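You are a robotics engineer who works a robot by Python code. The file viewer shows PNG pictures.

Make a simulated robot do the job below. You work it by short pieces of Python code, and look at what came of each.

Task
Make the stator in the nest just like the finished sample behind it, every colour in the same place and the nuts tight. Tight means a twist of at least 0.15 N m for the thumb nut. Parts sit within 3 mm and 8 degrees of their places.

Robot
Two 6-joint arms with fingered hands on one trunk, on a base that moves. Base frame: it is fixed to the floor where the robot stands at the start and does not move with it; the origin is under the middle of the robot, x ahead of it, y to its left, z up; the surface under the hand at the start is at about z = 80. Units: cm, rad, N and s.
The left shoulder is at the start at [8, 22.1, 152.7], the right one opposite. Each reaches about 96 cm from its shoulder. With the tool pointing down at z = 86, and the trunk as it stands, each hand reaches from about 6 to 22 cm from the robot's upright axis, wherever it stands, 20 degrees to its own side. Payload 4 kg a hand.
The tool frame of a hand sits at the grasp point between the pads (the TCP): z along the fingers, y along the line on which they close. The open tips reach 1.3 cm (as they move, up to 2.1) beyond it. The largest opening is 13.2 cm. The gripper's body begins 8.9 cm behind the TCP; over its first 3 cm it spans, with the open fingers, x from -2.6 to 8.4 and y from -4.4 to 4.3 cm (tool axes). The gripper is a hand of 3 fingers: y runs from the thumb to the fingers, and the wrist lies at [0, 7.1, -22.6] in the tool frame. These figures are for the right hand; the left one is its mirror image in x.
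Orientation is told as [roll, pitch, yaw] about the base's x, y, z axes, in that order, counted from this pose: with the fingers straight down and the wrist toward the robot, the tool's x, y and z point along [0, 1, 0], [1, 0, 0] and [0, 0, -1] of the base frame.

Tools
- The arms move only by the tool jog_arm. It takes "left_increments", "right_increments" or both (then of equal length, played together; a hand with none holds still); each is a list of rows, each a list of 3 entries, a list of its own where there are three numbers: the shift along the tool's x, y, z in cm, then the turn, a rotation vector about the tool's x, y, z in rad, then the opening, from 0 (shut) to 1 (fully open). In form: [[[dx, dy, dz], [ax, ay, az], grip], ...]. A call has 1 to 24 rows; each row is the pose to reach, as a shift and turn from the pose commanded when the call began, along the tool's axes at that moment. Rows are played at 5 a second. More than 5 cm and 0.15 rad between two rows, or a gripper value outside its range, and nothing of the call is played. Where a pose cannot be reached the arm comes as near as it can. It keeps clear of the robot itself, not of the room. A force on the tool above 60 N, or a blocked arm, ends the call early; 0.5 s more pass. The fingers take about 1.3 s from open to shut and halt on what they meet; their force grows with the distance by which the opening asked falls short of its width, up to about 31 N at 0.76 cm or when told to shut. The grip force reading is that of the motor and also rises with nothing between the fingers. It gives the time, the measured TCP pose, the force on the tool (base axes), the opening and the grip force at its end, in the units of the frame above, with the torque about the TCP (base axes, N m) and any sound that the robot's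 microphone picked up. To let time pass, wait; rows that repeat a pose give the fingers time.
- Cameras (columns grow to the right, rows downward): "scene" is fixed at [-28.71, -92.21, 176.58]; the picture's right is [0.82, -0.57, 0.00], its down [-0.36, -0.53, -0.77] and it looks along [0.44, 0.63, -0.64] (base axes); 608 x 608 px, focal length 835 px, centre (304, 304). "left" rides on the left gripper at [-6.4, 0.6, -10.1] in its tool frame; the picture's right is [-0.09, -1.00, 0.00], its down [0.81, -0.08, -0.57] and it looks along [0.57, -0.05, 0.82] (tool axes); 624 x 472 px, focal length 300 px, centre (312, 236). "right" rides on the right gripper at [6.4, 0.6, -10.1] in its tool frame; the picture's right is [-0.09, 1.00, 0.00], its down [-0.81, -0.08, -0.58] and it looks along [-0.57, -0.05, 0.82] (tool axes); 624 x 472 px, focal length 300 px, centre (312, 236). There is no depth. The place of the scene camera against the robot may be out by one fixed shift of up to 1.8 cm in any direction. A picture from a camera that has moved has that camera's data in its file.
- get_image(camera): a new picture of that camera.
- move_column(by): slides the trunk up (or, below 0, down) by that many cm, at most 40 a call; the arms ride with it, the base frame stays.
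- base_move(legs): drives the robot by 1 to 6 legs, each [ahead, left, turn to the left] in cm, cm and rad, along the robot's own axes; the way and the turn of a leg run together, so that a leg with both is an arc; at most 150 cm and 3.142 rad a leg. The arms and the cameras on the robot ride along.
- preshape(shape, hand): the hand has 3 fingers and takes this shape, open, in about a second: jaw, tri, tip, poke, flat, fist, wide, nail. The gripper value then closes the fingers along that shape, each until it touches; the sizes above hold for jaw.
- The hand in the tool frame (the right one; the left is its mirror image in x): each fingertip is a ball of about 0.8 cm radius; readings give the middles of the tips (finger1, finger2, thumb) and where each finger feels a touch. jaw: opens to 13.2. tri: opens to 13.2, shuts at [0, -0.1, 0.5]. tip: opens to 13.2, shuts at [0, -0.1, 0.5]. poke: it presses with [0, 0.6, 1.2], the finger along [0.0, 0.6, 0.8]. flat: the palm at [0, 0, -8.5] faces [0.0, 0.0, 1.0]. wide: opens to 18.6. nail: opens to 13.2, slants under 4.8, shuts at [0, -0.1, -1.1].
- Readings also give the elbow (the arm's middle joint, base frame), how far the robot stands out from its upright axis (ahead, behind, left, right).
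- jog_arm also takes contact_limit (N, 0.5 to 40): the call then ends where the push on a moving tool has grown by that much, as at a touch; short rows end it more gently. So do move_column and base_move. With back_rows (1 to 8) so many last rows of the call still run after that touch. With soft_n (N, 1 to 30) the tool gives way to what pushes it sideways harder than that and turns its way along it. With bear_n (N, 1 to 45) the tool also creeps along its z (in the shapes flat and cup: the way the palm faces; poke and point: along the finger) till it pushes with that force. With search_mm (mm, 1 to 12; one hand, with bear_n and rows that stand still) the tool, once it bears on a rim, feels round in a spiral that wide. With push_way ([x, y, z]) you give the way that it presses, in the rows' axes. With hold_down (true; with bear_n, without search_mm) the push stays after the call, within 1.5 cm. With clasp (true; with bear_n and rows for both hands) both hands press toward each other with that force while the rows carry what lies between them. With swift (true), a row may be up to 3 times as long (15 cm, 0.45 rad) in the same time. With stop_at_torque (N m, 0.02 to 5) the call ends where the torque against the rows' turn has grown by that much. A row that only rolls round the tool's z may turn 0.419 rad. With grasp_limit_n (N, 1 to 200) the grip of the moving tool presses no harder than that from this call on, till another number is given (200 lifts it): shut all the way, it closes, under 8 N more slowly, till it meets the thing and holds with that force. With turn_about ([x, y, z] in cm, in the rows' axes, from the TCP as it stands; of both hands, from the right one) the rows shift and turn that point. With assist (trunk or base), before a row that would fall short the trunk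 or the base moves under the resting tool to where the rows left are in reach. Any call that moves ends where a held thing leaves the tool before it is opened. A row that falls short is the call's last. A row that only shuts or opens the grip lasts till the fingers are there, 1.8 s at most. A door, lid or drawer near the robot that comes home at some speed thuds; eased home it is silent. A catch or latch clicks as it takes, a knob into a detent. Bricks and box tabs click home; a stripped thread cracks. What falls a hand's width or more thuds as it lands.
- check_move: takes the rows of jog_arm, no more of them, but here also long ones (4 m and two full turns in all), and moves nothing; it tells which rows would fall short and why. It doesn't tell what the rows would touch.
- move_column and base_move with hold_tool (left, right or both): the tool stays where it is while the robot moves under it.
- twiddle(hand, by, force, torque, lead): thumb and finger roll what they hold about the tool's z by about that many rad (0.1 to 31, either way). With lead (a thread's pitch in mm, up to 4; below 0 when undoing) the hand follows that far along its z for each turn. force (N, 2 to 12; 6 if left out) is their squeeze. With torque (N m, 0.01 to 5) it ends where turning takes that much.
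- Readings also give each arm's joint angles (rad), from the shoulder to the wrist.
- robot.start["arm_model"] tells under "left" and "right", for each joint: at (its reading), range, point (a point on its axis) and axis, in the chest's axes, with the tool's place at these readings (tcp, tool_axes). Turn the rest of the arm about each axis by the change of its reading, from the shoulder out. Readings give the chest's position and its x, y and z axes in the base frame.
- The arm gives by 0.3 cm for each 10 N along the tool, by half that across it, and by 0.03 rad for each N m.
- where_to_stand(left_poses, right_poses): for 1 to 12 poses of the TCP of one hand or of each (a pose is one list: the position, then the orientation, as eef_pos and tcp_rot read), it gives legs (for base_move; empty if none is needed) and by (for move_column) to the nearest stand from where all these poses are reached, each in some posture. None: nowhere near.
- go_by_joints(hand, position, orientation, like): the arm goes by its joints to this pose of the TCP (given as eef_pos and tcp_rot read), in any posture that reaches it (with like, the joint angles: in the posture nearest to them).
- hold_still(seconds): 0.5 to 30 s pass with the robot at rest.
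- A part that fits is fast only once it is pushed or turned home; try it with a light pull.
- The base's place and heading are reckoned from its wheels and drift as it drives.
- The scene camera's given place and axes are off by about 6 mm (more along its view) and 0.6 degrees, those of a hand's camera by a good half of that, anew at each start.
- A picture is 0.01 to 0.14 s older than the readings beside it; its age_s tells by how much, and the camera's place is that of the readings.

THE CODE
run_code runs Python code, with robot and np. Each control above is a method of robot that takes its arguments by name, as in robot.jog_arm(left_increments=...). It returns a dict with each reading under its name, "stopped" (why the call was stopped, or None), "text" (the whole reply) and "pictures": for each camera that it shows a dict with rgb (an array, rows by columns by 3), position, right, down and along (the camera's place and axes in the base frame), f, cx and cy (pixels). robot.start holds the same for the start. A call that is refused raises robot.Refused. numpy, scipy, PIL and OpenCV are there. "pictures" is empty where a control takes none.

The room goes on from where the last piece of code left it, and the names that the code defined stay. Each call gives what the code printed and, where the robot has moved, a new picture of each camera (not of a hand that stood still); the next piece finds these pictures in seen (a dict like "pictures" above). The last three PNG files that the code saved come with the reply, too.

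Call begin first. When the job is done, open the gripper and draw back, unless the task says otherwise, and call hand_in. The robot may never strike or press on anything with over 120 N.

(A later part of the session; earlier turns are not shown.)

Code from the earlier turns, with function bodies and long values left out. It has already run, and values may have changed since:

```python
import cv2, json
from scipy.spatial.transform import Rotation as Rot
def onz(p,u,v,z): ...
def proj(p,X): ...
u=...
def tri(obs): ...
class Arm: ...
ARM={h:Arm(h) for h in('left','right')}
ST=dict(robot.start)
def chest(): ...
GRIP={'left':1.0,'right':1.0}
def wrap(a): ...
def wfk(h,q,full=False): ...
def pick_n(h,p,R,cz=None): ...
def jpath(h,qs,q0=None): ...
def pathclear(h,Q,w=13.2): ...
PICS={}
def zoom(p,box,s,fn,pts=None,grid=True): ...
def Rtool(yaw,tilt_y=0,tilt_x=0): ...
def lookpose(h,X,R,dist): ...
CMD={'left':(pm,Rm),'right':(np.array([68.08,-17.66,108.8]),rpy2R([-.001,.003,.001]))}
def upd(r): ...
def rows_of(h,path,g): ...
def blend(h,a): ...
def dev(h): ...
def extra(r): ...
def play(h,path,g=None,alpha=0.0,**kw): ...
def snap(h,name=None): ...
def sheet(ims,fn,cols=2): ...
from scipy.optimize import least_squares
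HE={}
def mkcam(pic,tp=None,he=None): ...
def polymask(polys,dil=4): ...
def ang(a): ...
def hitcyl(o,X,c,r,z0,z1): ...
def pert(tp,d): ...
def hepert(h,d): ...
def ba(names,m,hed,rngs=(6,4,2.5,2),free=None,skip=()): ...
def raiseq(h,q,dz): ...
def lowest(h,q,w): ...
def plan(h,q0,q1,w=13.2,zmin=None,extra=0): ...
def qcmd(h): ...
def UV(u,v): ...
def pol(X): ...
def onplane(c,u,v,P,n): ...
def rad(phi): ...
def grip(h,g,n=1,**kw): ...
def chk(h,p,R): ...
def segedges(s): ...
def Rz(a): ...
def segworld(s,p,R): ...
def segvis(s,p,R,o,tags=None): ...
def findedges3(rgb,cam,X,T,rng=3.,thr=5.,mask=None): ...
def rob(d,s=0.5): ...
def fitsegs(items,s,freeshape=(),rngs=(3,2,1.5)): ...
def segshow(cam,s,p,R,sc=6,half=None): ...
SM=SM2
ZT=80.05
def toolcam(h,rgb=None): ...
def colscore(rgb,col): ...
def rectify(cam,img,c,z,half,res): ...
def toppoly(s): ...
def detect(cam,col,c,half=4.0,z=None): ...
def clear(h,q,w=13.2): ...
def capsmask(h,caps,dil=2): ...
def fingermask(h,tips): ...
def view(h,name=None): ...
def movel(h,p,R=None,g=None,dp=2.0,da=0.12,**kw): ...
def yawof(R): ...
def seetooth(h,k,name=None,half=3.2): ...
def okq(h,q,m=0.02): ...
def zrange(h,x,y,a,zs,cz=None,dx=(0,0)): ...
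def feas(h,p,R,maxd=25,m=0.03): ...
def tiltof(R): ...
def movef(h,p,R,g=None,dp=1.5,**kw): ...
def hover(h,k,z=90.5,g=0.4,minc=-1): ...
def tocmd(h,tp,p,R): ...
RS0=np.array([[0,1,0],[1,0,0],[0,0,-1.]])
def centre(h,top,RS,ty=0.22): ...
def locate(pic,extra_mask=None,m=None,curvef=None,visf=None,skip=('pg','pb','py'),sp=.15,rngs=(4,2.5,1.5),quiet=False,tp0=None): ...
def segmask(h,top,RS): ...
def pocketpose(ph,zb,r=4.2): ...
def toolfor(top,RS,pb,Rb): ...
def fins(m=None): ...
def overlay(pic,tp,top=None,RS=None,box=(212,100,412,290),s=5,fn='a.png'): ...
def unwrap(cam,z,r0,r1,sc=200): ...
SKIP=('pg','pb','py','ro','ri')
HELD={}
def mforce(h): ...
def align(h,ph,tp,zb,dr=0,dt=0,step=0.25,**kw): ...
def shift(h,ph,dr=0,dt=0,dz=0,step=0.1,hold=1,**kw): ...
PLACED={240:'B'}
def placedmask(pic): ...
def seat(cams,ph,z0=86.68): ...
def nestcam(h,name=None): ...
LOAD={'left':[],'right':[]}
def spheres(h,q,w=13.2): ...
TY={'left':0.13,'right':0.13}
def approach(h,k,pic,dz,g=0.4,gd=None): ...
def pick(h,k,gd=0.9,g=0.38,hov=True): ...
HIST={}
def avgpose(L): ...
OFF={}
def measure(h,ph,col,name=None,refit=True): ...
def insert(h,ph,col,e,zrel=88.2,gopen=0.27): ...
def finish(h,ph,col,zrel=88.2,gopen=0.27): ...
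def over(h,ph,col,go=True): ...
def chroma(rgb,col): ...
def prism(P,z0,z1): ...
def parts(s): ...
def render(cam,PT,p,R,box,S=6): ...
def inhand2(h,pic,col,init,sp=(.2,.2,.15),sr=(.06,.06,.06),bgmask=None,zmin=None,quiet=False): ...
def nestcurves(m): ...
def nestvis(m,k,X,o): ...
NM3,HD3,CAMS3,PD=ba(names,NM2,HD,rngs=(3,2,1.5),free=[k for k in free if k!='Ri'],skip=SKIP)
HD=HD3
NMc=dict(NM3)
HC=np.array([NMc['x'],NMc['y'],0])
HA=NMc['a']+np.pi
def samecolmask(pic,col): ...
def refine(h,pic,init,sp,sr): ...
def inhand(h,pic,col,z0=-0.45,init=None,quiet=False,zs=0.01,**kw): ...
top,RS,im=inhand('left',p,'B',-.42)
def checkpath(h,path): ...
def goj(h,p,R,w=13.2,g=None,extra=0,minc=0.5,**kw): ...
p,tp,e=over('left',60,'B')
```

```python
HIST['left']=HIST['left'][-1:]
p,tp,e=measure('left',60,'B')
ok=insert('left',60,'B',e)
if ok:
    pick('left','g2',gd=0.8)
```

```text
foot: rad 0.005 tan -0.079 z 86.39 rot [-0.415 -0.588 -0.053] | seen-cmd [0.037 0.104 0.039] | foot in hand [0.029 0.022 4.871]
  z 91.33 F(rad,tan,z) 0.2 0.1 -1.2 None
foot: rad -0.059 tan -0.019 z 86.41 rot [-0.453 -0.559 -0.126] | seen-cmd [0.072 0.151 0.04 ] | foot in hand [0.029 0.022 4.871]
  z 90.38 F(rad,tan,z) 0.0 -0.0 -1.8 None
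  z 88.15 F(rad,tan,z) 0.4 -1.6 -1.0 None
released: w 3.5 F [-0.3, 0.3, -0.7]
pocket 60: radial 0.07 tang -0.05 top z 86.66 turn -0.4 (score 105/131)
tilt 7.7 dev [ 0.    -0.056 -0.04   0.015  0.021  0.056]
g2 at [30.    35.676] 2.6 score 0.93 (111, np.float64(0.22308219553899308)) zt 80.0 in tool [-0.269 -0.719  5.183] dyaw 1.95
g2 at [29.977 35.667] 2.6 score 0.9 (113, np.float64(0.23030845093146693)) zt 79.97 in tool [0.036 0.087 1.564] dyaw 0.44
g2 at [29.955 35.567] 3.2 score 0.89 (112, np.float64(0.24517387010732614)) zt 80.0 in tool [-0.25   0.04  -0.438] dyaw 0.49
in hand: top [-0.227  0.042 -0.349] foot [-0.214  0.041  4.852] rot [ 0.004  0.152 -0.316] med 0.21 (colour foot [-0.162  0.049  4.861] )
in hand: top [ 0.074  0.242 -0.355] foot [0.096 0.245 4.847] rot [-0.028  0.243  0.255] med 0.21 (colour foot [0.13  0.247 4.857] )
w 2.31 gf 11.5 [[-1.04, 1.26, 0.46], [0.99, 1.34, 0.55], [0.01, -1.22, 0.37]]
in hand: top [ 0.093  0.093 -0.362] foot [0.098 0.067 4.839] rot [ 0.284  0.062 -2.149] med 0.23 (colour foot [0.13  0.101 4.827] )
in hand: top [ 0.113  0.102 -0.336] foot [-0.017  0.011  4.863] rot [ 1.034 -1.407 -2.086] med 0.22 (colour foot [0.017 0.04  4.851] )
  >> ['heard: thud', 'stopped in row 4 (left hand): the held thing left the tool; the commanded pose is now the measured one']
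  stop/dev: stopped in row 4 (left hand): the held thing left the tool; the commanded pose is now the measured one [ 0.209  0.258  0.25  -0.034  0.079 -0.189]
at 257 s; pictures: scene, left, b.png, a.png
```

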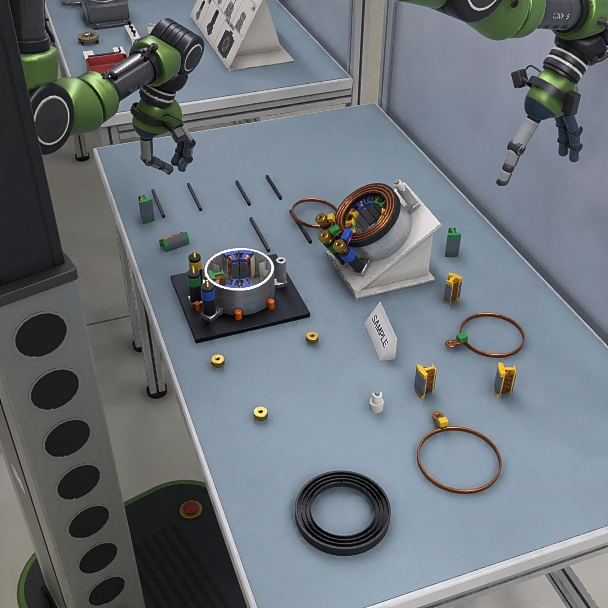

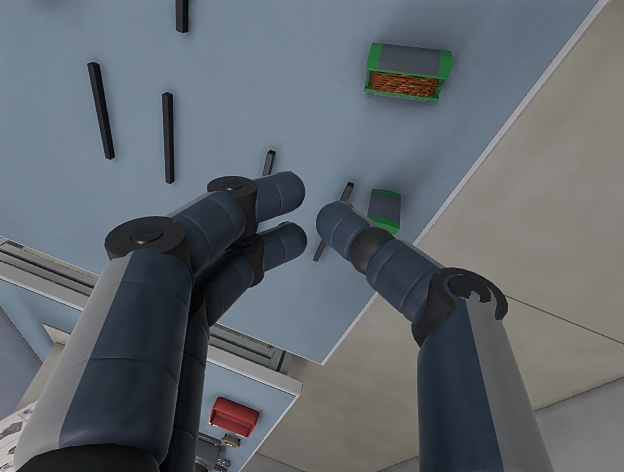

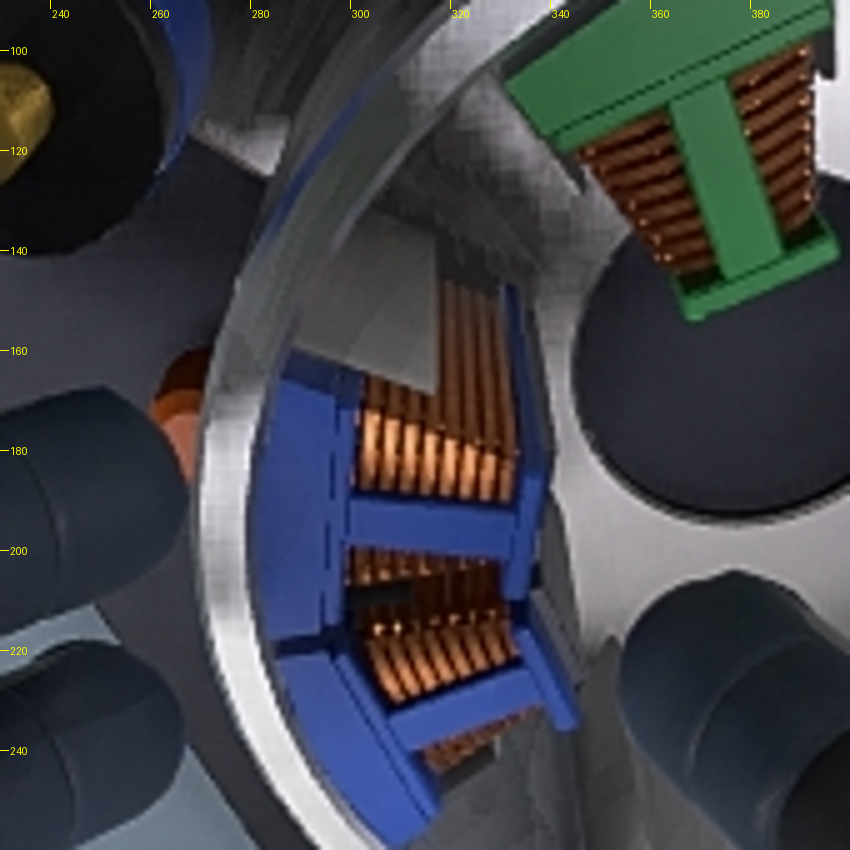

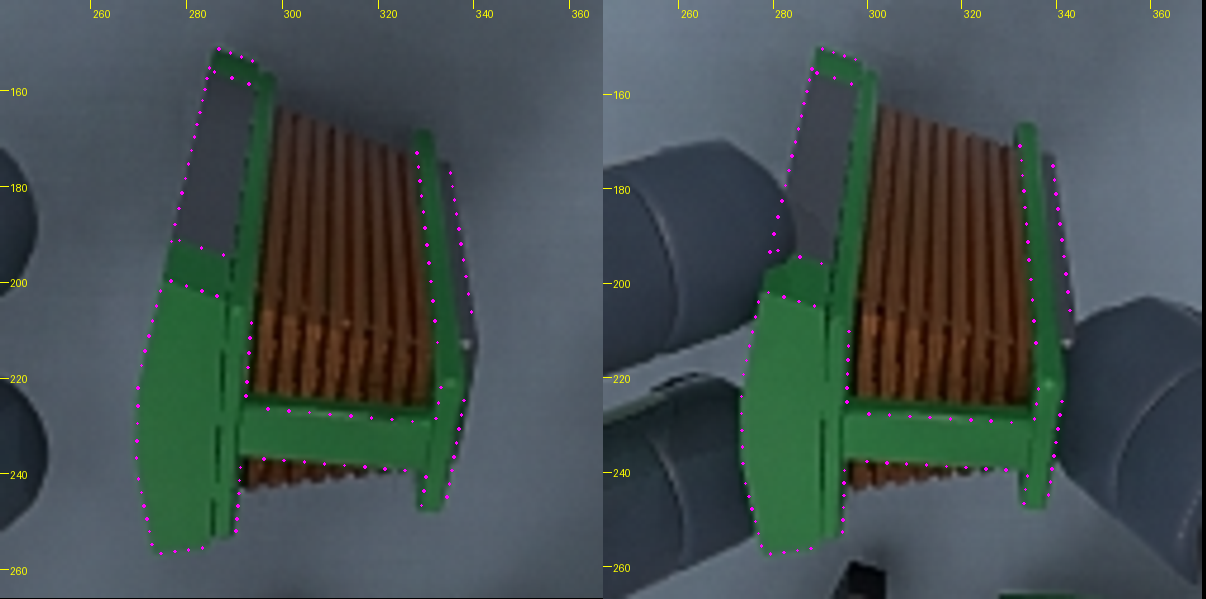

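```python
LOAD['left']=[]
grip('left',1.0)
pc=snap('left');cam=mkcam(pc);print([onz(cam,u,v,82.3) for u,v in[(367,69),(447,79)]])
X=(onz(cam,367,69,82.3)+onz(cam,447,79,82.3))/2;X[2]=81.2;print(X)
ims=[]
for i,yaw in enumerate((75,-105)):
    P,R=lookpose('left',X,Rtool(yaw,0),19.5);R=feas('left',P,R);print(P,tiltof(R))
    goj('left',P,R,minc=0.5);p,cam=view('left','fall%d'%i);u=proj(cam,X)
    ims.append(zoom(cam,(u[0]-65,u[1]-65,u[0]+65,u[1]+65),5,None))
sheet(ims,'a.png')
```

```text
[array([29.568, 32.502, 82.3  ]), array([24.45 , 32.595, 82.3  ])]
[27.009 32.549 81.2  ]
[31.66  31.691 87.09 ] 0.0
Traceback (most recent call last):
  File "code57", line 8, in <module>
    P,R=lookpose('left',X,Rtool(yaw,0),19.5);R=feas('left',P,R);print(P,tiltof(R))
                                               ~~~~^^^^^^^^^^^^
  File "code34", line 10, in feas
    raise Exception(('not feasible',so))
Exception: ('not feasible', [array([ 0.339, -0.581,  1.804, -0.727, -0.924, -1.809])])
at 261 s; pictures: scene, left
```

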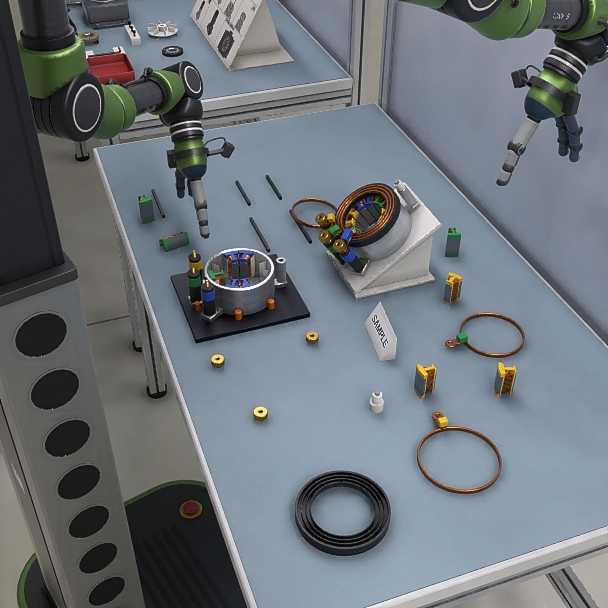

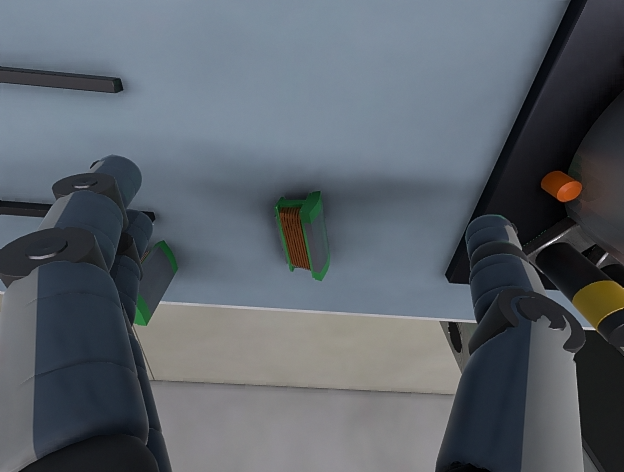

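```python
zoom(PICS['fall0'],(250,175,360,295),9,'a.png')
movef('left',CMD['left'][0]+[0,0,7],CMD['left'][1])
for yaw in(-60,-75,-90,-105):
  for ty in(0,10,20):
    for d in(20,24):
        P,R=lookpose('left',X,Rtool(yaw,ty),d);q=pick_n('left',P,R)
        if okq('left',q): print(yaw,ty,d,P,{k:round(v,1) for k,v in clear('left',q).items()})
```

```text
-60 0 20 [22.879 29.702 87.5  ] {'table': np.float64(6.1), 'wall': np.float64(54.0), 'sample': np.float64(18.5), 'nest': np.float64(3.1), 'body': np.float64(3.3)}
-60 0 24 [21.004 28.389 90.78 ] {'table': np.float64(9.4), 'wall': np.float64(55.4), 'sample': np.float64(19.7), 'nest': np.float64(1.6), 'body': np.float64(4.1)}
-60 10 20 [21.997 29.193 86.536] {'table': np.float64(4.9), 'wall': np.float64(57.5), 'sample': np.float64(19.1), 'nest': np.float64(2.2), 'body': np.float64(5.4)}
-60 10 24 [19.659 27.613 89.37 ] {'table': np.float64(7.8), 'wall': np.float64(59.3), 'sample': np.float64(20.7), 'nest': np.float64(0.3), 'body': np.float64(8.2)}
-60 20 20 [21.274 28.776 85.41 ] {'table': np.float64(3.6), 'wall': np.float64(59.7), 'sample': np.float64(19.6), 'nest': np.float64(1.0), 'body': np.float64(9.8)}
-60 20 24 [18.547 26.97  87.712] {'table': np.float64(5.9), 'wall': np.float64(61.9), 'sample': np.float64(21.6), 'nest': np.float64(-0.3), 'body': np.float64(15.7)}
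-75 0 20 [22.283 30.868 87.5  ] {'table': np.float64(6.1), 'wall': np.float64(56.3), 'sample': np.float64(20.6), 'nest': np.float64(3.2), 'body': np.float64(2.5)}
-75 0 24 [20.132 30.085 90.78 ] {'table': np.float64(9.4), 'wall': np.float64(58.2), 'sample': np.float64(22.4), 'nest': np.float64(2.4), 'body': np.float64(2.8)}
-75 10 20 [21.3   30.605 86.536] {'table': np.float64(4.9), 'wall': np.float64(60.6), 'sample': np.float64(21.4), 'nest': np.float64(2.6), 'body': np.float64(3.2)}
-75 10 24 [18.632 29.683 89.37 ] {'table': np.float64(7.8), 'wall': np.float64(62.9), 'sample': np.float64(23.6), 'nest': np.float64(2.4), 'body': np.float64(4.9)}
-75 20 20 [20.493 30.389 85.41 ] {'table': np.float64(3.6), 'wall': np.float64(62.2), 'sample': np.float64(22.0), 'nest': np.float64(2.1), 'body': np.float64(5.8)}
-75 20 24 [17.392 29.351 87.712] {'table': np.float64(5.9), 'wall': np.float64(65.0), 'sample': np.float64(24.6), 'nest': np.float64(2.3), 'body': np.float64(13.0)}
-90 0 20 [22.009 32.149 87.5  ] {'table': np.float64(6.1), 'wall': np.float64(58.6), 'sample': np.float64(22.9), 'nest': np.float64(4.3), 'body': np.float64(0.8)}
-105 20 24 [17.081 34.588 87.712] {'table': np.float64(5.9), 'wall': np.float64(66.1), 'sample': np.float64(30.1), 'nest': np.float64(8.4), 'body': np.float64(5.7)}
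at 263 s; pictures: scene, left, a.png
```

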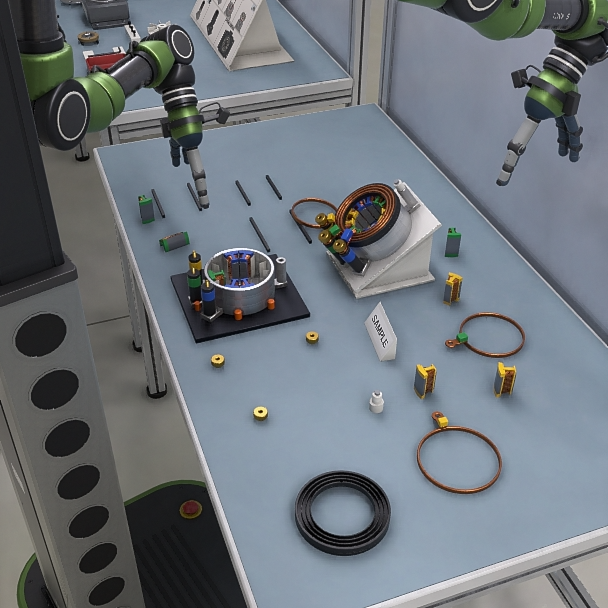

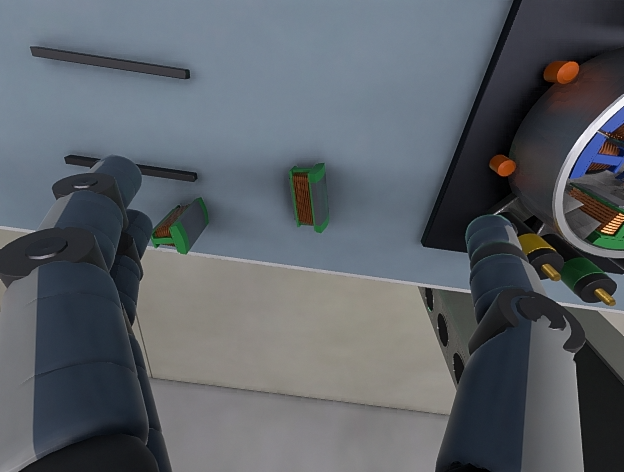

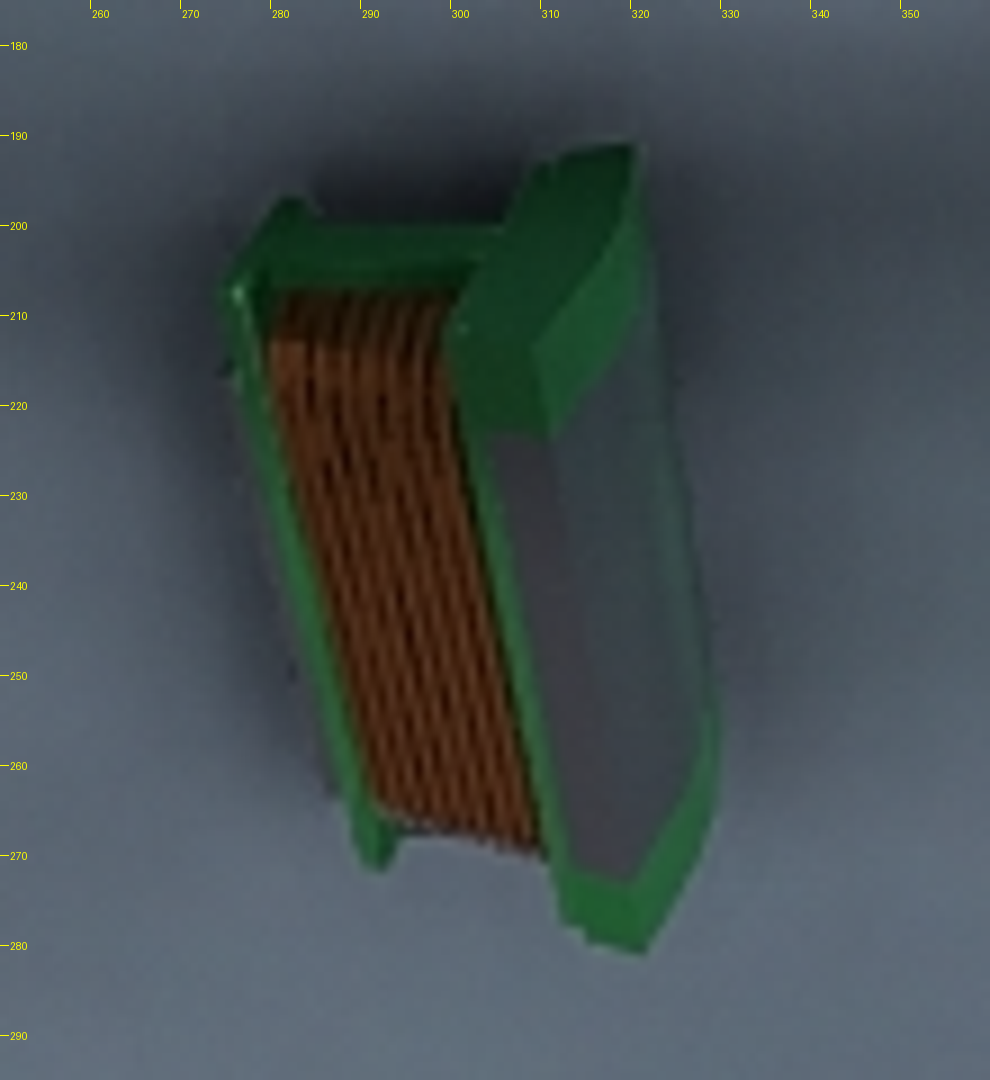

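```python
P,R=lookpose('left',X,Rtool(-75,10),23)
goj('left',P+[0,0,4],R,minc=0.5);movel('left',P,R)
p,cam=view('left','fall1');u=proj(cam,X);zoom(cam,(u[0]-55,u[1]-55,u[0]+55,u[1]+55),9,'a.png')
```

```text
Traceback (most recent call last):
  File "code59", line 3, in <module>
    goj('left',P+[0,0,4],R,minc=0.5);movel('left',P,R)
    ~~~^^^^^^^^^^^^^^^^^^^^^^^^^^^^^
  File "code55", line 7, in goj
    path,Q,c,dz=plan(h,qcmd(h),q1,w,extra=extra)
                ~~~~^^^^^^^^^^^^^^^^^^^^^^^^^^^^
  File "code21", line 17, in plan
    raise Exception(('no plan',c))
Exception: ('no plan', {'table': np.float64(11.1), 'wall': np.float64(45.0), 'sample': np.float64(16.5), 'nest': np.float64(3.4), 'body': np.float64(0.2)})
at 263 s; pictures: none, as the robot has not moved
```

```python
def plan(h,q0,q1,w=13.2,zmin=None,extra=0):
    need=min(lowest(h,q0,w),lowest(h,q1,w)) if zmin is None else zmin
    c0,c1=clear(h,q0,w),clear(h,q1,w);a=ARM[h]
    for out in(0,4,8):
      for dz in(0,1.5,3,4.5,6,8,10,13,16):
        qs=[raiseq(h,q0+(q1-q0)*s,np.array([out,0,dz])*np.sin(np.pi*s)**0.7) for s in np.linspace(0,1,9)[1:-1]]+[q1] if dz or out else [q1]
        path,Q=jpath(h,qs,q0);c=pathclear(h,Q,w)
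        if min(lowest(h,q,w) for q in Q)>=need-0.4 and all(c[k]>=min(3+extra if k!='body' else 0.8,c0[k]-.3,c1[k]-.3) for k in c): return path,Q,c,dz
    raise Exception(('no plan',c))
def raiseq(h,q,d):
    a=ARM[h];q=q.copy();W=a.fk(q,True)[2][4]+d
    for it in range(6):
        _,_,P,A=a.fk(q,True);J=np.cross(A[:3],P[4]-P[:3]).T
        q[:3]+=np.linalg.lstsq(J,W-P[4],rcond=None)[0]
    return q
P,R=lookpose('left',X,Rtool(-75,10),23)
goj('left',P+[0,0,4],R,minc=0.5);movel('left',P,R)
p,cam=view('left','fall1');u=proj(cam,X);zoom(cam,(u[0]-55,u[1]-55,u[0]+55,u[1]+55),9,'a.png')
```

```text
at 269 s; pictures: scene, left, a.png
```

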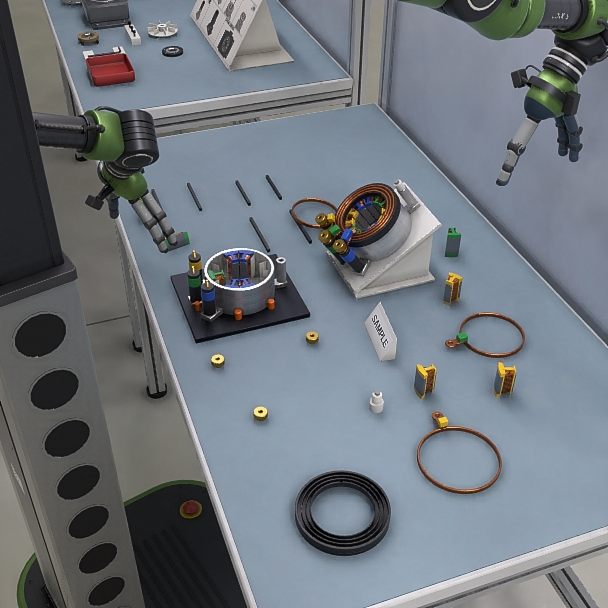

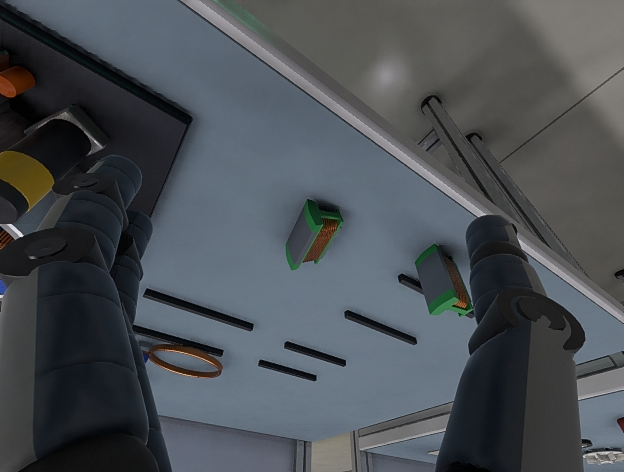

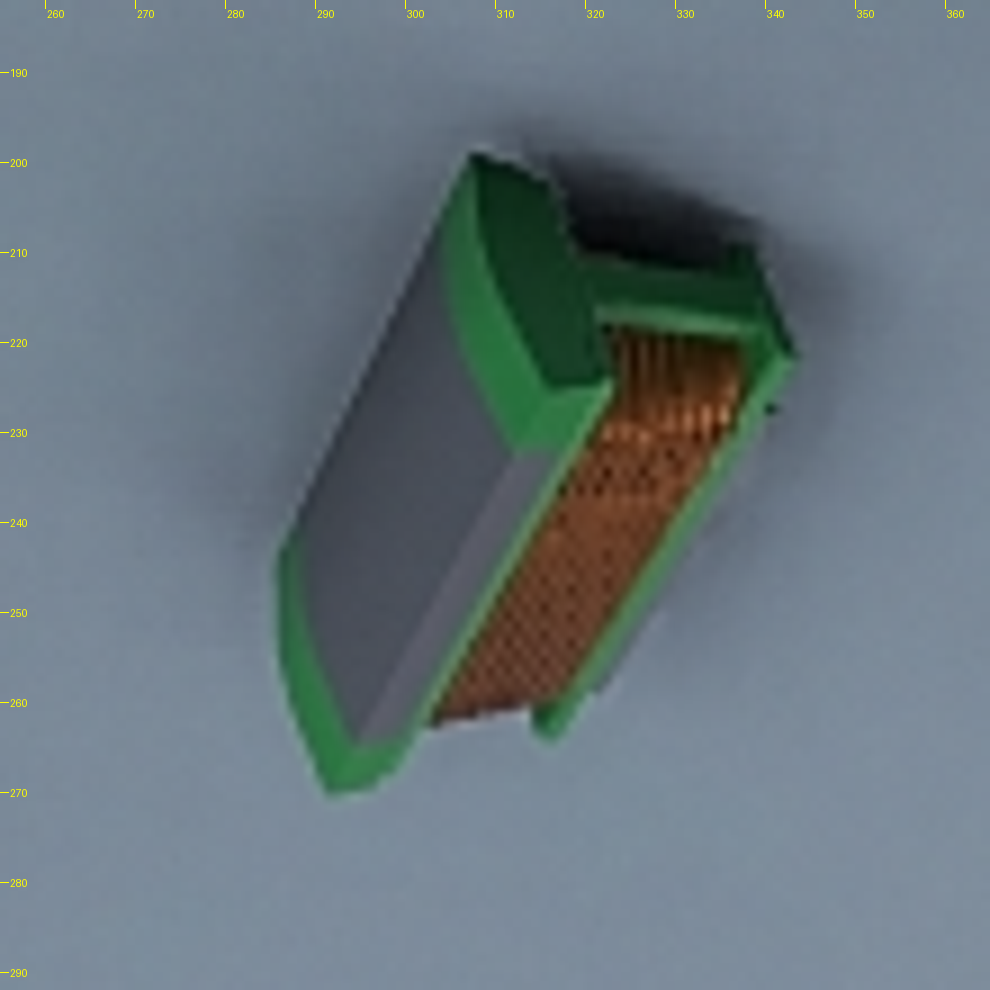

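```python
c0=mkcam(PICS['fall0']);c1=mkcam(PICS['fall1'])
A,_=tri([(c0,309,213.5),(c1,291.5,270.3)]);B,_=tri([(c0,321.5,281),(c1,316.3,225)]);print(A,B,np.linalg.norm(A-B))
def lyingpose(x):
    """x: centre x,y, heading of the long axis (tooth z); back on its right... tooth lies on a side"""
    ez=ang(x[2]);out=ang(x[2]-np.pi/2);b=x[3]
    ex=out*np.cos(b)+np.array([0,0,np.sin(b)]);ey=np.cross(ez,ex);R=np.c_[ex,ey,ez]
    return np.array([x[0],x[1],x[4]])-ez*SM['H']/2,R
def fitlying(cams,x0):
    x=np.array(x0,float);E=segedges(SM);X0=np.vstack([e[0] for e in E]);T0=np.vstack([e[1] for e in E]);tg=np.concatenate([[e[3]]*len(e[0]) for e in E])
    for rng in(5,3,2,1.5):
        p,R=lyingpose(x);Es=[]
        for c in cams:
            u,n,ok=findedges3(c['rgb'],c,X0@R.T+p,T0@R.T,rng,3);ok&=segvis(SM,p,R,c['position'])&(tg!='shoe');Es.append((u,n,ok))
        def res(x,raw=False):
            p,R=lyingpose(x);r=np.concatenate([((proj(c,X0[ok]@R.T+p)-u[ok])*n[ok]).sum(1) for c,(u,n,ok) in zip(cams,Es)])
            return r if raw else np.r_[rob(r,.3*rng),(x[3]-.262)/.03,(x[4]-ZT-1.04)/.05]
        x=least_squares(res,x,max_nfev=10).x
    print(x[:2],np.degrees(x[2:4]),x[4],np.median(np.abs(res(x,True))));return x
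d=A-B;a0=np.arctan2(d[1],d[0]);cen=(A+B)/2-ang(a0-np.pi/2)*(1.167*.966-1.334*.259)
XL=fitlying([c0,c1],[cen[0],cen[1],a0,.262,ZT+1.04])
def gam(p,g=0.45): q=dict(p);q['rgb']=(255*(p['rgb']/255.)**g).astype(np.uint8);return q
sheet([segshow(gam(c),SM,*lyingpose(XL)) for c in(c0,c1)]+[zoom(gam(c0),(268,180,328,240),10,None),zoom(gam(c1),(290,185,350,245),10,None)],'a.png')
```

```text
[29.661 31.978 82.594] [24.446 32.064 82.567] 5.215830570868952
[27.048 32.785] [-0.139 15.041] 81.00875955398098 0.2967369137049734
at 269 s; pictures: a.png
```

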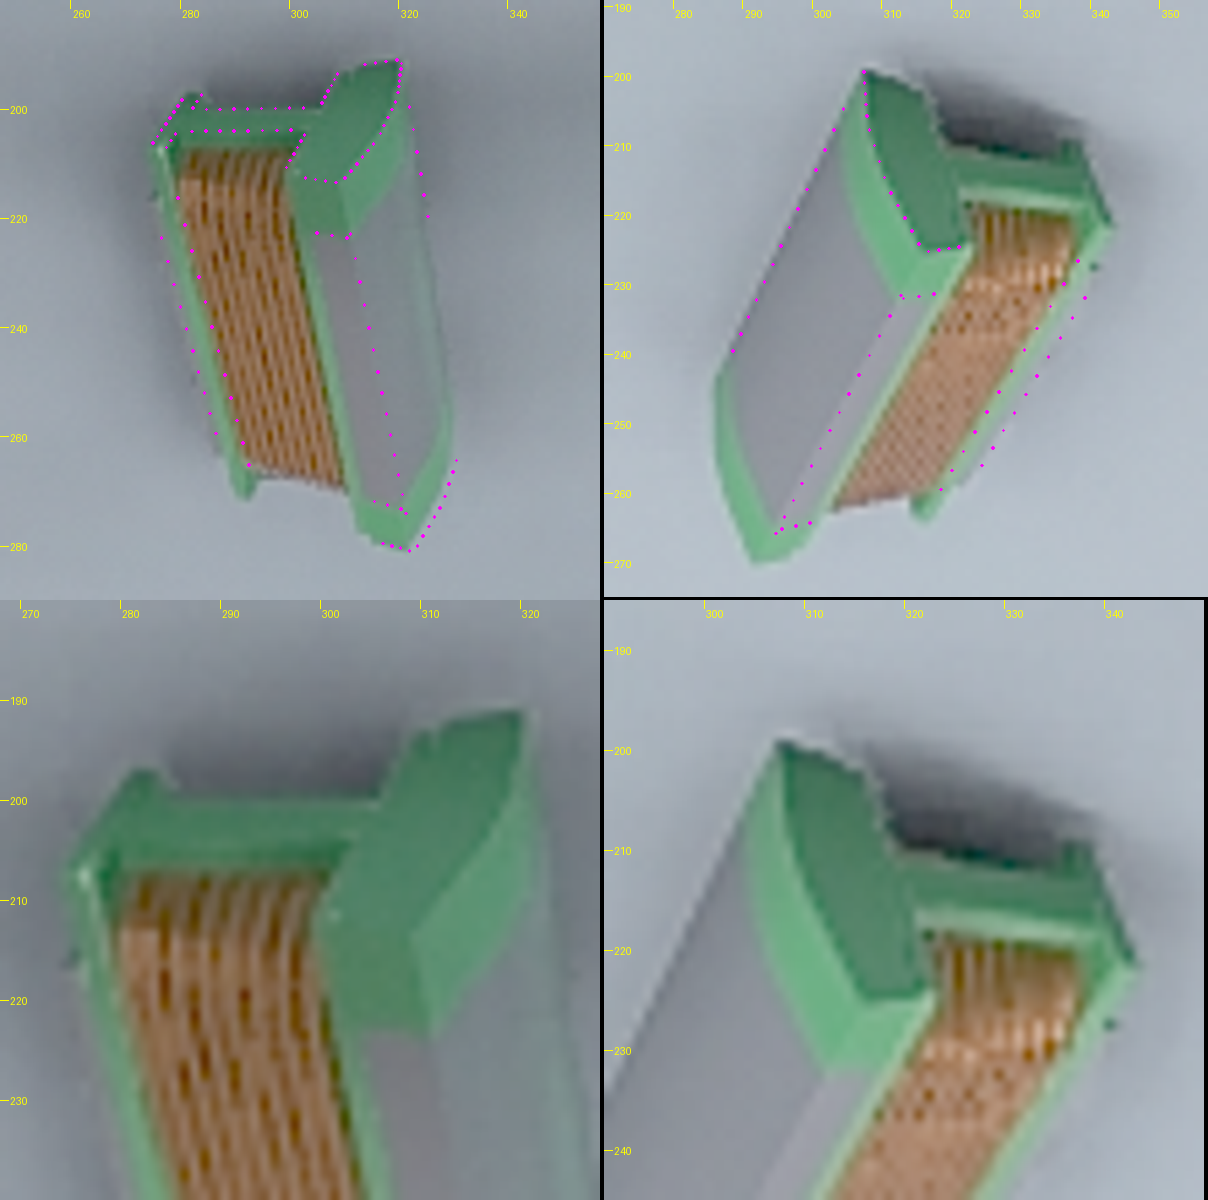

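```python
def lyinggrasp(x,th=30,beta=9,zs=3.0,hth=0.92):
    p,R=lyingpose(x);cen=p+R[:,2]*SM['H']/2
    ex=R[:,0];ez=-R[:,2];ey=np.cross(ez,ex);Rs=np.c_[ex,ey,ez];ps=cen-ez*SM['H']/2
    out=ex*[1,1,0];out/=np.linalg.norm(out);b=np.radians(beta);t=np.radians(th)
    yt=out*np.cos(b)+[0,0,np.sin(b)];up=np.cross(ez,yt);zt=-np.cos(t)*up-np.sin(t)*ez;Rt=np.c_[np.cross(yt,zt),yt,zt]
    ys=(hth-0.475)/0.966;thumb=ps+Rs@[-2.17,ys,zs]
    P=thumb-Rt@[0,-2.08,0.42]
    return P,Rt,ps,Rs
Pg,Rg,ps,Rs=lyinggrasp(XL)
print(Pg,Rg,[Pg+Rg@v for v in([0,-2.08,.42],[1.2,2.08,.5],[-1.2,2.08,.5])],[Rs.T@(Pg+Rg@v-ps) for v in([0,-2.08,.42],[1.2,2.08,.5],[-1.2,2.08,.5])])
for dx in(0,-8,-12,-16):
  for dz in(0,4,10):
    q=pick_n('left',Pg+[-dx,0,dz],Rg);print(dx,dz,q,okq('left',q),None if q is None else wfk('left',q,True)[2][2])
Trel=(Rg.T@(ps-Pg),Rg.T@Rs)
for (x_,y_) in[(36,33),(40,34)]:
  for psi in range(30,181,15):
    R=Rz(np.radians(psi))@Trel[1].T;P=np.array([x_,y_,ZT])-R@Trel[0];q=pick_n('left',P,R)
    print(x_,y_,psi,q,okq('left',q),None if q is None else {k:round(float(v),1) for k,v in clear('left',q,3).items()})
```

```text
[26.44  33.005 81.575] [[ 0.866 -0.002  0.5  ]
 [ 0.076 -0.988 -0.137]
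 [ 0.494  0.156 -0.855]] [array([26.655, 35.002, 80.891]), array([27.724, 30.973, 82.065]), array([25.645, 30.79 , 80.88 ])] [array([-2.17 ,  0.461,  3.   ]), array([2.023, 0.551, 1.921]), array([ 1.896, -0.643,  3.999])]
0 0 [ 0.756 -0.54   1.513 -0.436 -0.296 -1.727] False [ -3.907  11.159 124.327]
0 4 [ 0.756 -0.605  1.684 -0.327 -0.394 -1.842] False [ -5.52    9.654 125.449]
0 10 [ 0.755 -0.685  1.914 -0.244 -0.538 -1.934] False [ -7.412   7.898 127.008]
-8 0 [ 0.425 -0.393  1.439 -0.72  -0.516 -1.228] True [ -2.133  17.685 122.349]
-8 4 [ 0.424 -0.452  1.613 -0.608 -0.606 -1.36 ] False [ -4.083  16.807 123.058]
-8 10 [ 0.424 -0.52   1.843 -0.502 -0.744 -1.496] False [ -6.239  15.839 124.012]
-12 0 [ 0.345 -0.306  1.381 -0.736 -0.584 -1.164] True [  0.502  19.553 121.554]
-12 4 [ 0.344 -0.364  1.558 -0.633 -0.676 -1.292] True [ -1.496  18.839 122.058]
-12 10 [ 0.344 -0.427  1.789 -0.533 -0.817 -1.427] True [ -3.625  18.079 122.74 ]
-16 0 [ 0.289 -0.214  1.308 -0.744 -0.631 -1.123] True [  3.66   20.937 121.008]
-16 4 [ 0.289 -0.271  1.49  -0.645 -0.726 -1.25 ] True [  1.613  20.33  121.309]
-16 10 [ 0.289 -0.331  1.723 -0.549 -0.871 -1.386] True [ -0.484  19.708 121.749]
36 33 30 None False None
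36 33 45 None False None
36 33 60 [ 1.056  0.275  0.411  0.634 -1.727 -0.795] True {'table': 1.1, 'wall': 51.4, 'sample': 18.2, 'nest': 12.7, 'body': 24.3}
36 33 75 [ 1.12   0.047  0.748  0.807 -1.72  -0.621] True {'table': 1.1, 'wall': 51.9, 'sample': 17.6, 'nest': 11.5, 'body': 16.1}
36 33 90 [ 1.15  -0.113  0.927  0.979 -1.601 -0.502] True {'table': 1.1, 'wall': 52.4, 'sample': 17.1, 'nest': 10.0, 'body': 10.5}
36 33 105 [ 1.111 -0.247  1.043  1.182 -1.402 -0.416] True {'table': 1.1, 'wall': 51.8, 'sample': 16.4, 'nest': 7.4, 'body': 5.9}
36 33 120 [ 0.913 -0.352  1.111  1.5   -1.081 -0.376] True {'table': 1.1, 'wall': 51.3, 'sample': 15.0, 'nest': 4.8, 'body': 1.8}
36 33 135 [ 0.415 -0.401  1.135  2.226 -0.597 -0.602] True {'table': 1.1, 'wall': 50.8, 'sample': 13.8, 'nest': 1.3, 'body': 0.9}
36 33 150 [-0.124 -0.364  1.117 -2.525 -0.486 -1.659] True {'table': 1.1, 'wall': 49.7, 'sample': 12.7, 'nest': -0.9, 'body': 6.4}
36 33 165 [-0.36  -0.265  1.055 -1.841 -0.752 -2.052] True {'table': 1.1, 'wall': 48.4, 'sample': 10.0, 'nest': -2.0, 'body': 8.9}
36 33 180 [-0.415 -0.134  0.946 -1.575 -0.975 -2.121] True {'table': 1.1, 'wall': 46.9, 'sample': 7.6, 'nest': -2.3, 'body': 10.4}
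40 34 30 None False None
40 34 45 None False None
40 34 60 None False None
40 34 75 [ 1.014  0.149  0.61   0.885 -1.641 -0.599] True {'table': 1.1, 'wall': 48.3, 'sample': 16.7, 'nest': 13.4, 'body': 20.0}
40 34 90 [ 1.017 -0.037  0.848  1.07  -1.517 -0.455] True {'table': 1.1, 'wall': 48.8, 'sample': 16.2, 'nest': 11.9, 'body': 13.2}
40 34 105 [ 0.946 -0.178  0.987  1.285 -1.294 -0.364] True {'table': 1.1, 'wall': 48.2, 'sample': 14.8, 'nest': 9.4, 'body': 8.0}
40 34 120 [ 0.74  -0.278  1.065  1.605 -0.961 -0.342] True {'table': 1.1, 'wall': 47.6, 'sample': 13.6, 'nest': 6.2, 'body': 4.2}
40 34 135 [ 0.361 -0.318  1.091  2.253 -0.544 -0.588] True {'table': 1.1, 'wall': 47.2, 'sample': 12.6, 'nest': 2.6, 'body': 3.7}
40 34 150 [-0.023 -0.281  1.066 -2.688 -0.422 -1.558] True {'table': 1.1, 'wall': 46.0, 'sample': 10.1, 'nest': -0.7, 'body': 6.7}
40 34 165 [-0.236 -0.182  0.99  -1.941 -0.663 -2.034] True {'table': 1.1, 'wall': 44.8, 'sample': 7.6, 'nest': -1.3, 'body': 9.3}
40 34 180 [-0.311 -0.043  0.852 -1.65  -0.899 -2.114] True {'table': 1.1, 'wall': 43.3, 'sample': 4.9, 'nest': -1.3, 'body': 12.1}
at 269 s; pictures: none, as the robot has not moved
```

```python
zs=np.arange(88,94,1)
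for dx in(-12,-16,-20,-24):
    print('base',dx)
    for ph in(30,120,150,180,210,300,330):
        P=HC+rad(ph)*4.2;a=np.degrees(wrap(HA+np.radians(ph)))
        print('   %3d %5.0f'%(ph,a),' '.join(zrange('left',P[0],P[1],a,zs,cz,dx=(dx,0)) for cz in(158.4,155,152,149,146)))
    print('   g1',zrange('left',26.4,43.4,-96,np.arange(84.5,96,1),dx=(dx,0)))
```

```text
base -12
    30  -165 nnnnnn nnnnnn nnnnnn nnnnnn nnnnnn
   120   -75 nnnnn. nn.... ...... ...... ......
   150   -45 n..... ...... ...... ...... ......
   180   -15 n..... ...... ...... ...... ......
   210    15 nn.... ...... ...... ...... ......
   300   105 nnnnnn nnnnnn nnnnnn nnnnnn nnnnnn
   330   135 nnnnnn nnnnnn nnnnnn nnnnnn nnnnnn
   g1 nnnnnnnnnnnn
base -16
    30  -165 nnnnnn nnnnnn nnnnnn nnnnnn nnnnnn
   120   -75 nnnnnn nnnn.. n..... ...... ......
   150   -45 nnn... ...... ...... ...... ......
   180   -15 nn.... ...... ...... ...... ......
   210    15 nnn... ...... ...... ...... ......
   300   105 nnnnnn nnnnnn nnnnnn nnnnnn nnnnnn
   330   135 nnnnnn nnnnnn nnnnnn nnnnnn nnnnnn
   g1 nnnnnnnnnnnn
base -20
    30  -165 nnnnnn nnnnnn nnnnnn nnnnnn nnnnnn
   120   -75 nnnnnn nnnnnn nnn... ...... ......
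   150   -45 nnnnn. nn.... ...... ...... ......
   180   -15 .nnnn. nn.... ...... ...... ......
   210    15 nnnnn. nn.... ...... ...... ......
   300   105 nnnnnn nnnnnn nnnnnn nnnnnn nnnnnn
   330   135 nnnnnn nnnnnn nnnnnn nnnnnn nnnnnn
   g1 nnnnnnnnnnnn
base -24
    30  -165 nnnnnn nnnnnn nnnnnn nnnnnn nnnnnn
   120   -75 nnnnnn nnnnnn nnnnn. nn.... ......
   150   -45 ....nn .nnnn. nn.... ...... ......
   180   -15 ...... ..nnn. nn.... ...... ......
   210    15 ....nn .nnnn. nn.... ...... ......
   300   105 nnnnnn nnnnnn nnnnnn nnnnnn nnnnnn
   330   135 nnnnnn nnnnnn nnnnnn nnnnnn nnnnnn
   g1 nnnnnnnnnnnn
at 269 s; pictures: none, as the robot has not moved
```

```python
movef('left',CMD['left'][0]+[0,0,8],CMD['left'][1])
P=np.array([36,14,99.]);goj('left',P,feas('left',P,Rtool(-120,-10)))
def basemove(legs):
    b0=np.array(ST['robot x, y, heading']);r=upd(robot.base_move(legs=legs));b1=np.array(ST['robot x, y, heading']);print(extra(r),b0,b1,r['stopped'])
    Rb=Rz(b1[2]-b0[2])
    for h in CMD:
        p,R=CMD[h];CMD[h]=(Rb@(p-np.r_[b0[:2],0])+np.r_[b1[:2],0],Rb@R);print(h,dev(h));blend(h,0.5)
basemove([[-20,0,0]]);print(ST['chest position'],ST['chest axes'])
```

```text
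stop/dev: None [-0.62  -0.08  -0.09   0.248  0.086 -0.034]
Traceback (most recent call last):
  File "code64", line 3, in <module>
    P=np.array([36,14,99.]);goj('left',P,feas('left',P,Rtool(-120,-10)))
                            ~~~^^^^^^^^^^^^^^^^^^^^^^^^^^^^^^^^^^^^^^^^^
  File "code55", line 12, in goj
    assert not r['stopped'] and np.linalg.norm(CMD[h][0]-p)<0.5,'did not arrive'
           ^^^^^^^^^^^^^^^^^^^^^^^^^^^^^^^^^^^^^^^^^^^^^^^^^^^^
AssertionError: did not arrive
at 274 s; pictures: scene, left
```

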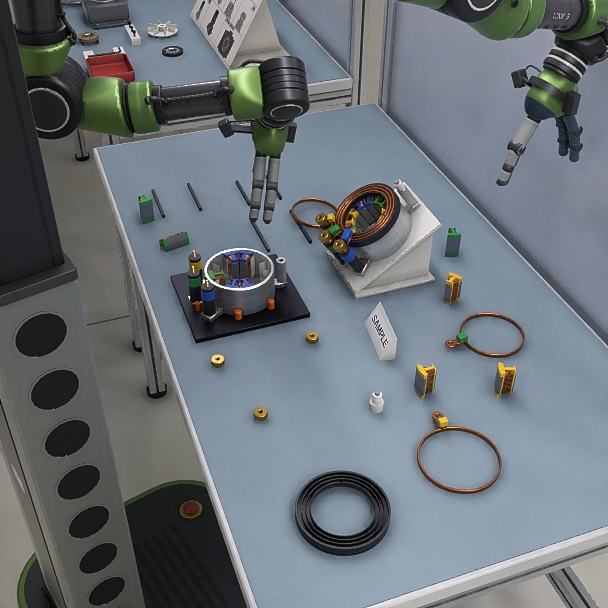

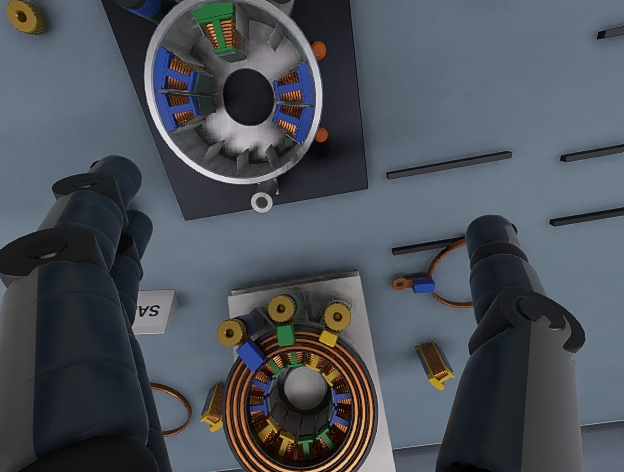

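```python
def goj(h,p,R,w=13.2,g=None,extra=0,minc=0.5,**kw):
    q1=pick_n(h,p,R);assert q1 is not None,'no ik'
    path,Q,c,dz=plan(h,qcmd(h),q1,w,extra=extra)
    assert min(c.values())>minc,c
    path[-1]=(np.array(p,float),R)
    t=checkpath(h,path);assert t.startswith('every row'),t
    r=play(h,path+[path[-1]]*2,g,alpha=0.3,**kw)
    assert not r['stopped'] and np.linalg.norm(CMD[h][0]-p)<1.2,'did not arrive'
    if np.linalg.norm(CMD[h][0]-p)>0.3: r=movel(h,p,R,alpha=0.3)
    return r
def basemove(legs):
    b0=np.array(ST['robot x, y, heading']);r=upd(robot.base_move(legs=legs));b1=np.array(ST['robot x, y, heading']);print(extra(r),b0,b1,r['stopped'])
    Rb=Rz(b1[2]-b0[2])
    for h in CMD:
        p,R=CMD[h];CMD[h]=(Rb@(p-np.r_[b0[:2],0])+np.r_[b1[:2],0],Rb@R);print(h,dev(h));blend(h,0.5)
P=np.array([43,9,99.]);goj('left',P,feas('left',P,Rtool(-125,-10)));print(dev('left'))
basemove([[-20,0,0]]);print(ST['chest position'],ST['chest axes'])
p,cam=view('left','rel0');tp=locate(p,placedmask(p),skip=SKIP,sp=1.0,rngs=(8,5,3,1.5))
zoom(p,(130,60,500,400),3,'a.png',[proj(mkcam(p,tp),c[0]) for k,c in nestcurves(NMc).items() if k not in SKIP])
```

```text
[ 0.14  -0.154  0.028 -0.334  0.012 -0.093]
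[] [ 0.28   0.17  -0.001] [-20.3     0.15    0.006] None
left [ 0.732 -0.343 -0.102 -0.334  0.011 -0.494]
right [ 0.307 -0.495 -0.02   0.057  0.115 -0.573]
[-19.73, -0.1, 158.42] [[1.0, -0.0009, -0.0039], [0.0009, 1.0, 0.0003], [0.0039, -0.0003, 1.0]]
locate: shift [ 0.152 -0.053  0.014] [-0.061  0.004 -0.029] {'hole': (8, 0.09), 'boss': (24, 0.17), 'n0': (24, 0.09), 'n1': (17, 0.1), 'n2': (24, 0.2), 'n3': (24, 0.11), 'sil': (56, 0.09)}
at 277 s; pictures: scene, right, left, a.png
```

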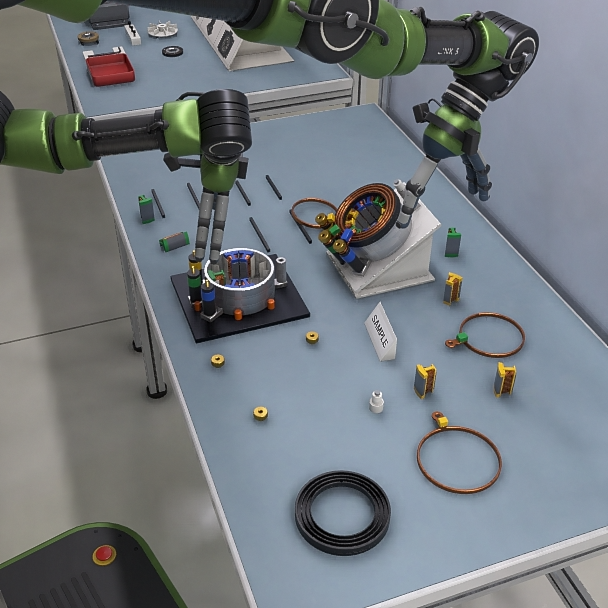

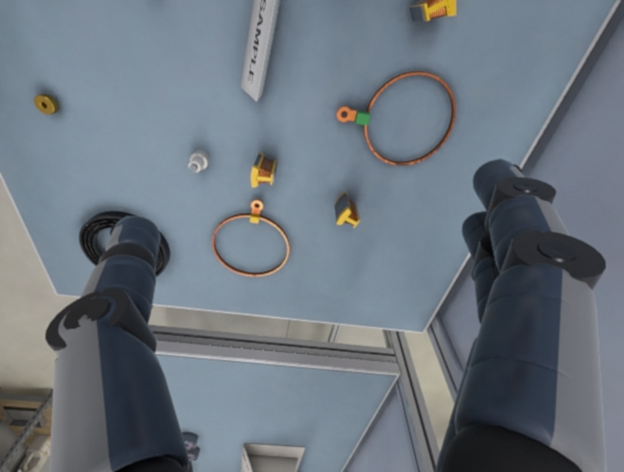

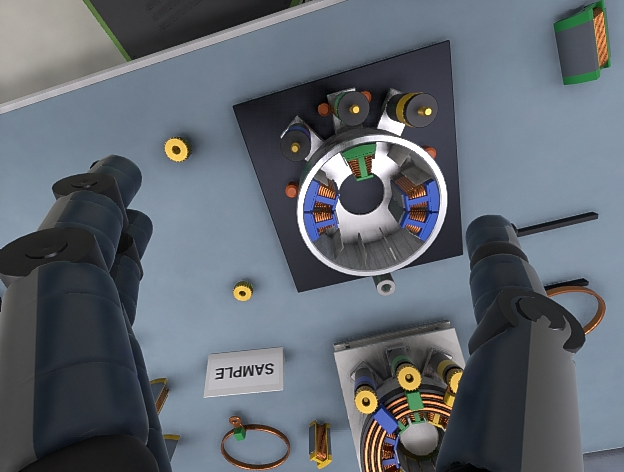

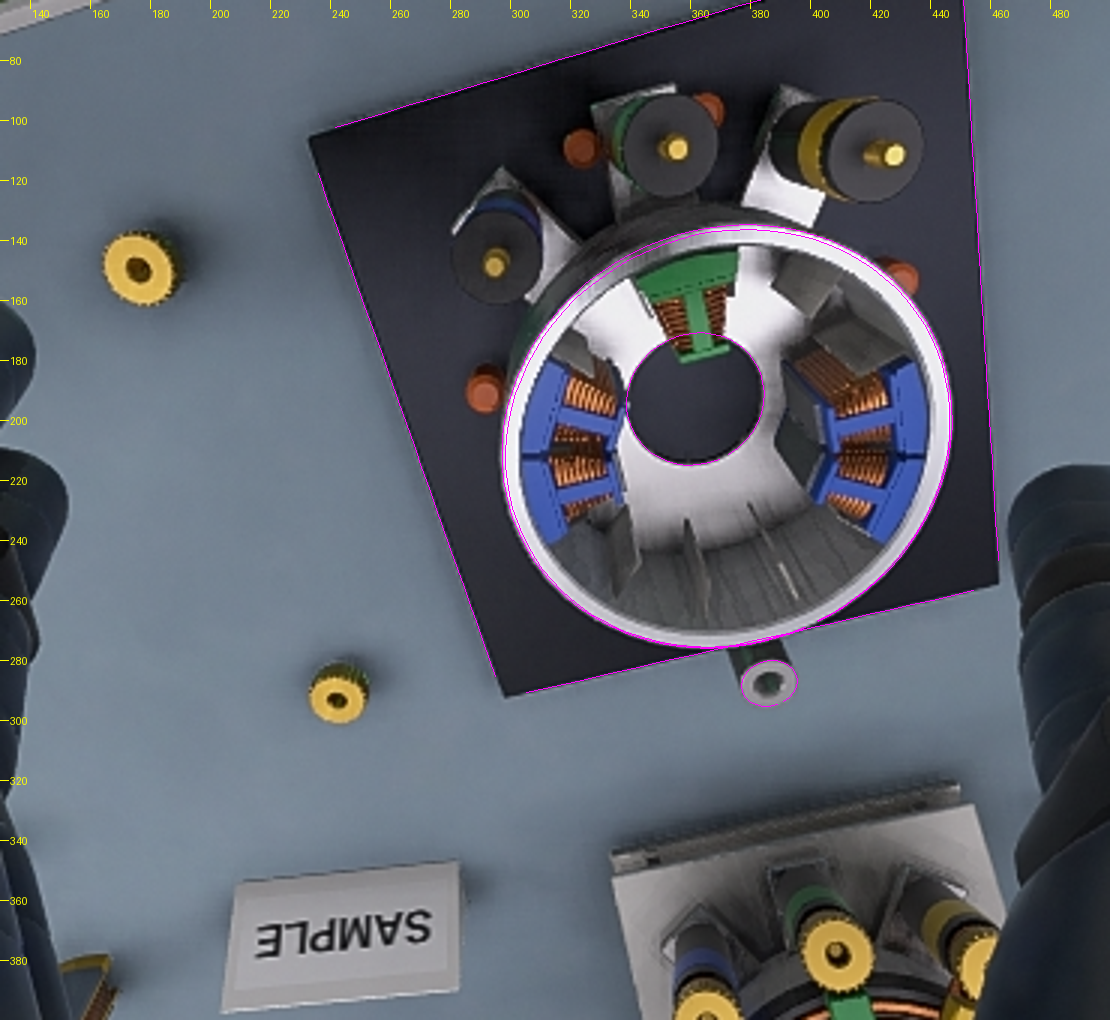

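```python
for h_ in CMD: blend(h_,0.8)
def basemove(legs):
    c0,C0=chest();r=upd(robot.base_move(legs=legs));c1,C1=chest();print(extra(r),ST['robot x, y, heading'],c1,r['stopped'])
    Rb=C1@C0.T
    for h in CMD:
        p,R=CMD[h];CMD[h]=(Rb@(p-c0)+c1,Rb@R);print(h,dev(h));blend(h,0.7)
Pg,Rg,ps,Rs=lyinggrasp(XL)
goj('left',Pg+[-2,0,12],Rg,g=0.33,w=4.5)
movel('left',Pg+[-1,0,4],Rg,alpha=0.3,contact_limit=5);print(dev('left'))
p,cam=view('left','fall2');XL=fitlying([cam],XL)
segshow(gam(cam,.7),SM,*lyingpose(XL)).save('a.png')
```

```text
[-0.021 -0.052 -0.116  0.124  0.023  0.005]
[26.842 32.826] [-1.759 16.618] 81.07577089541401 0.24274137046155458
at 284 s; pictures: scene, left, a.png
```

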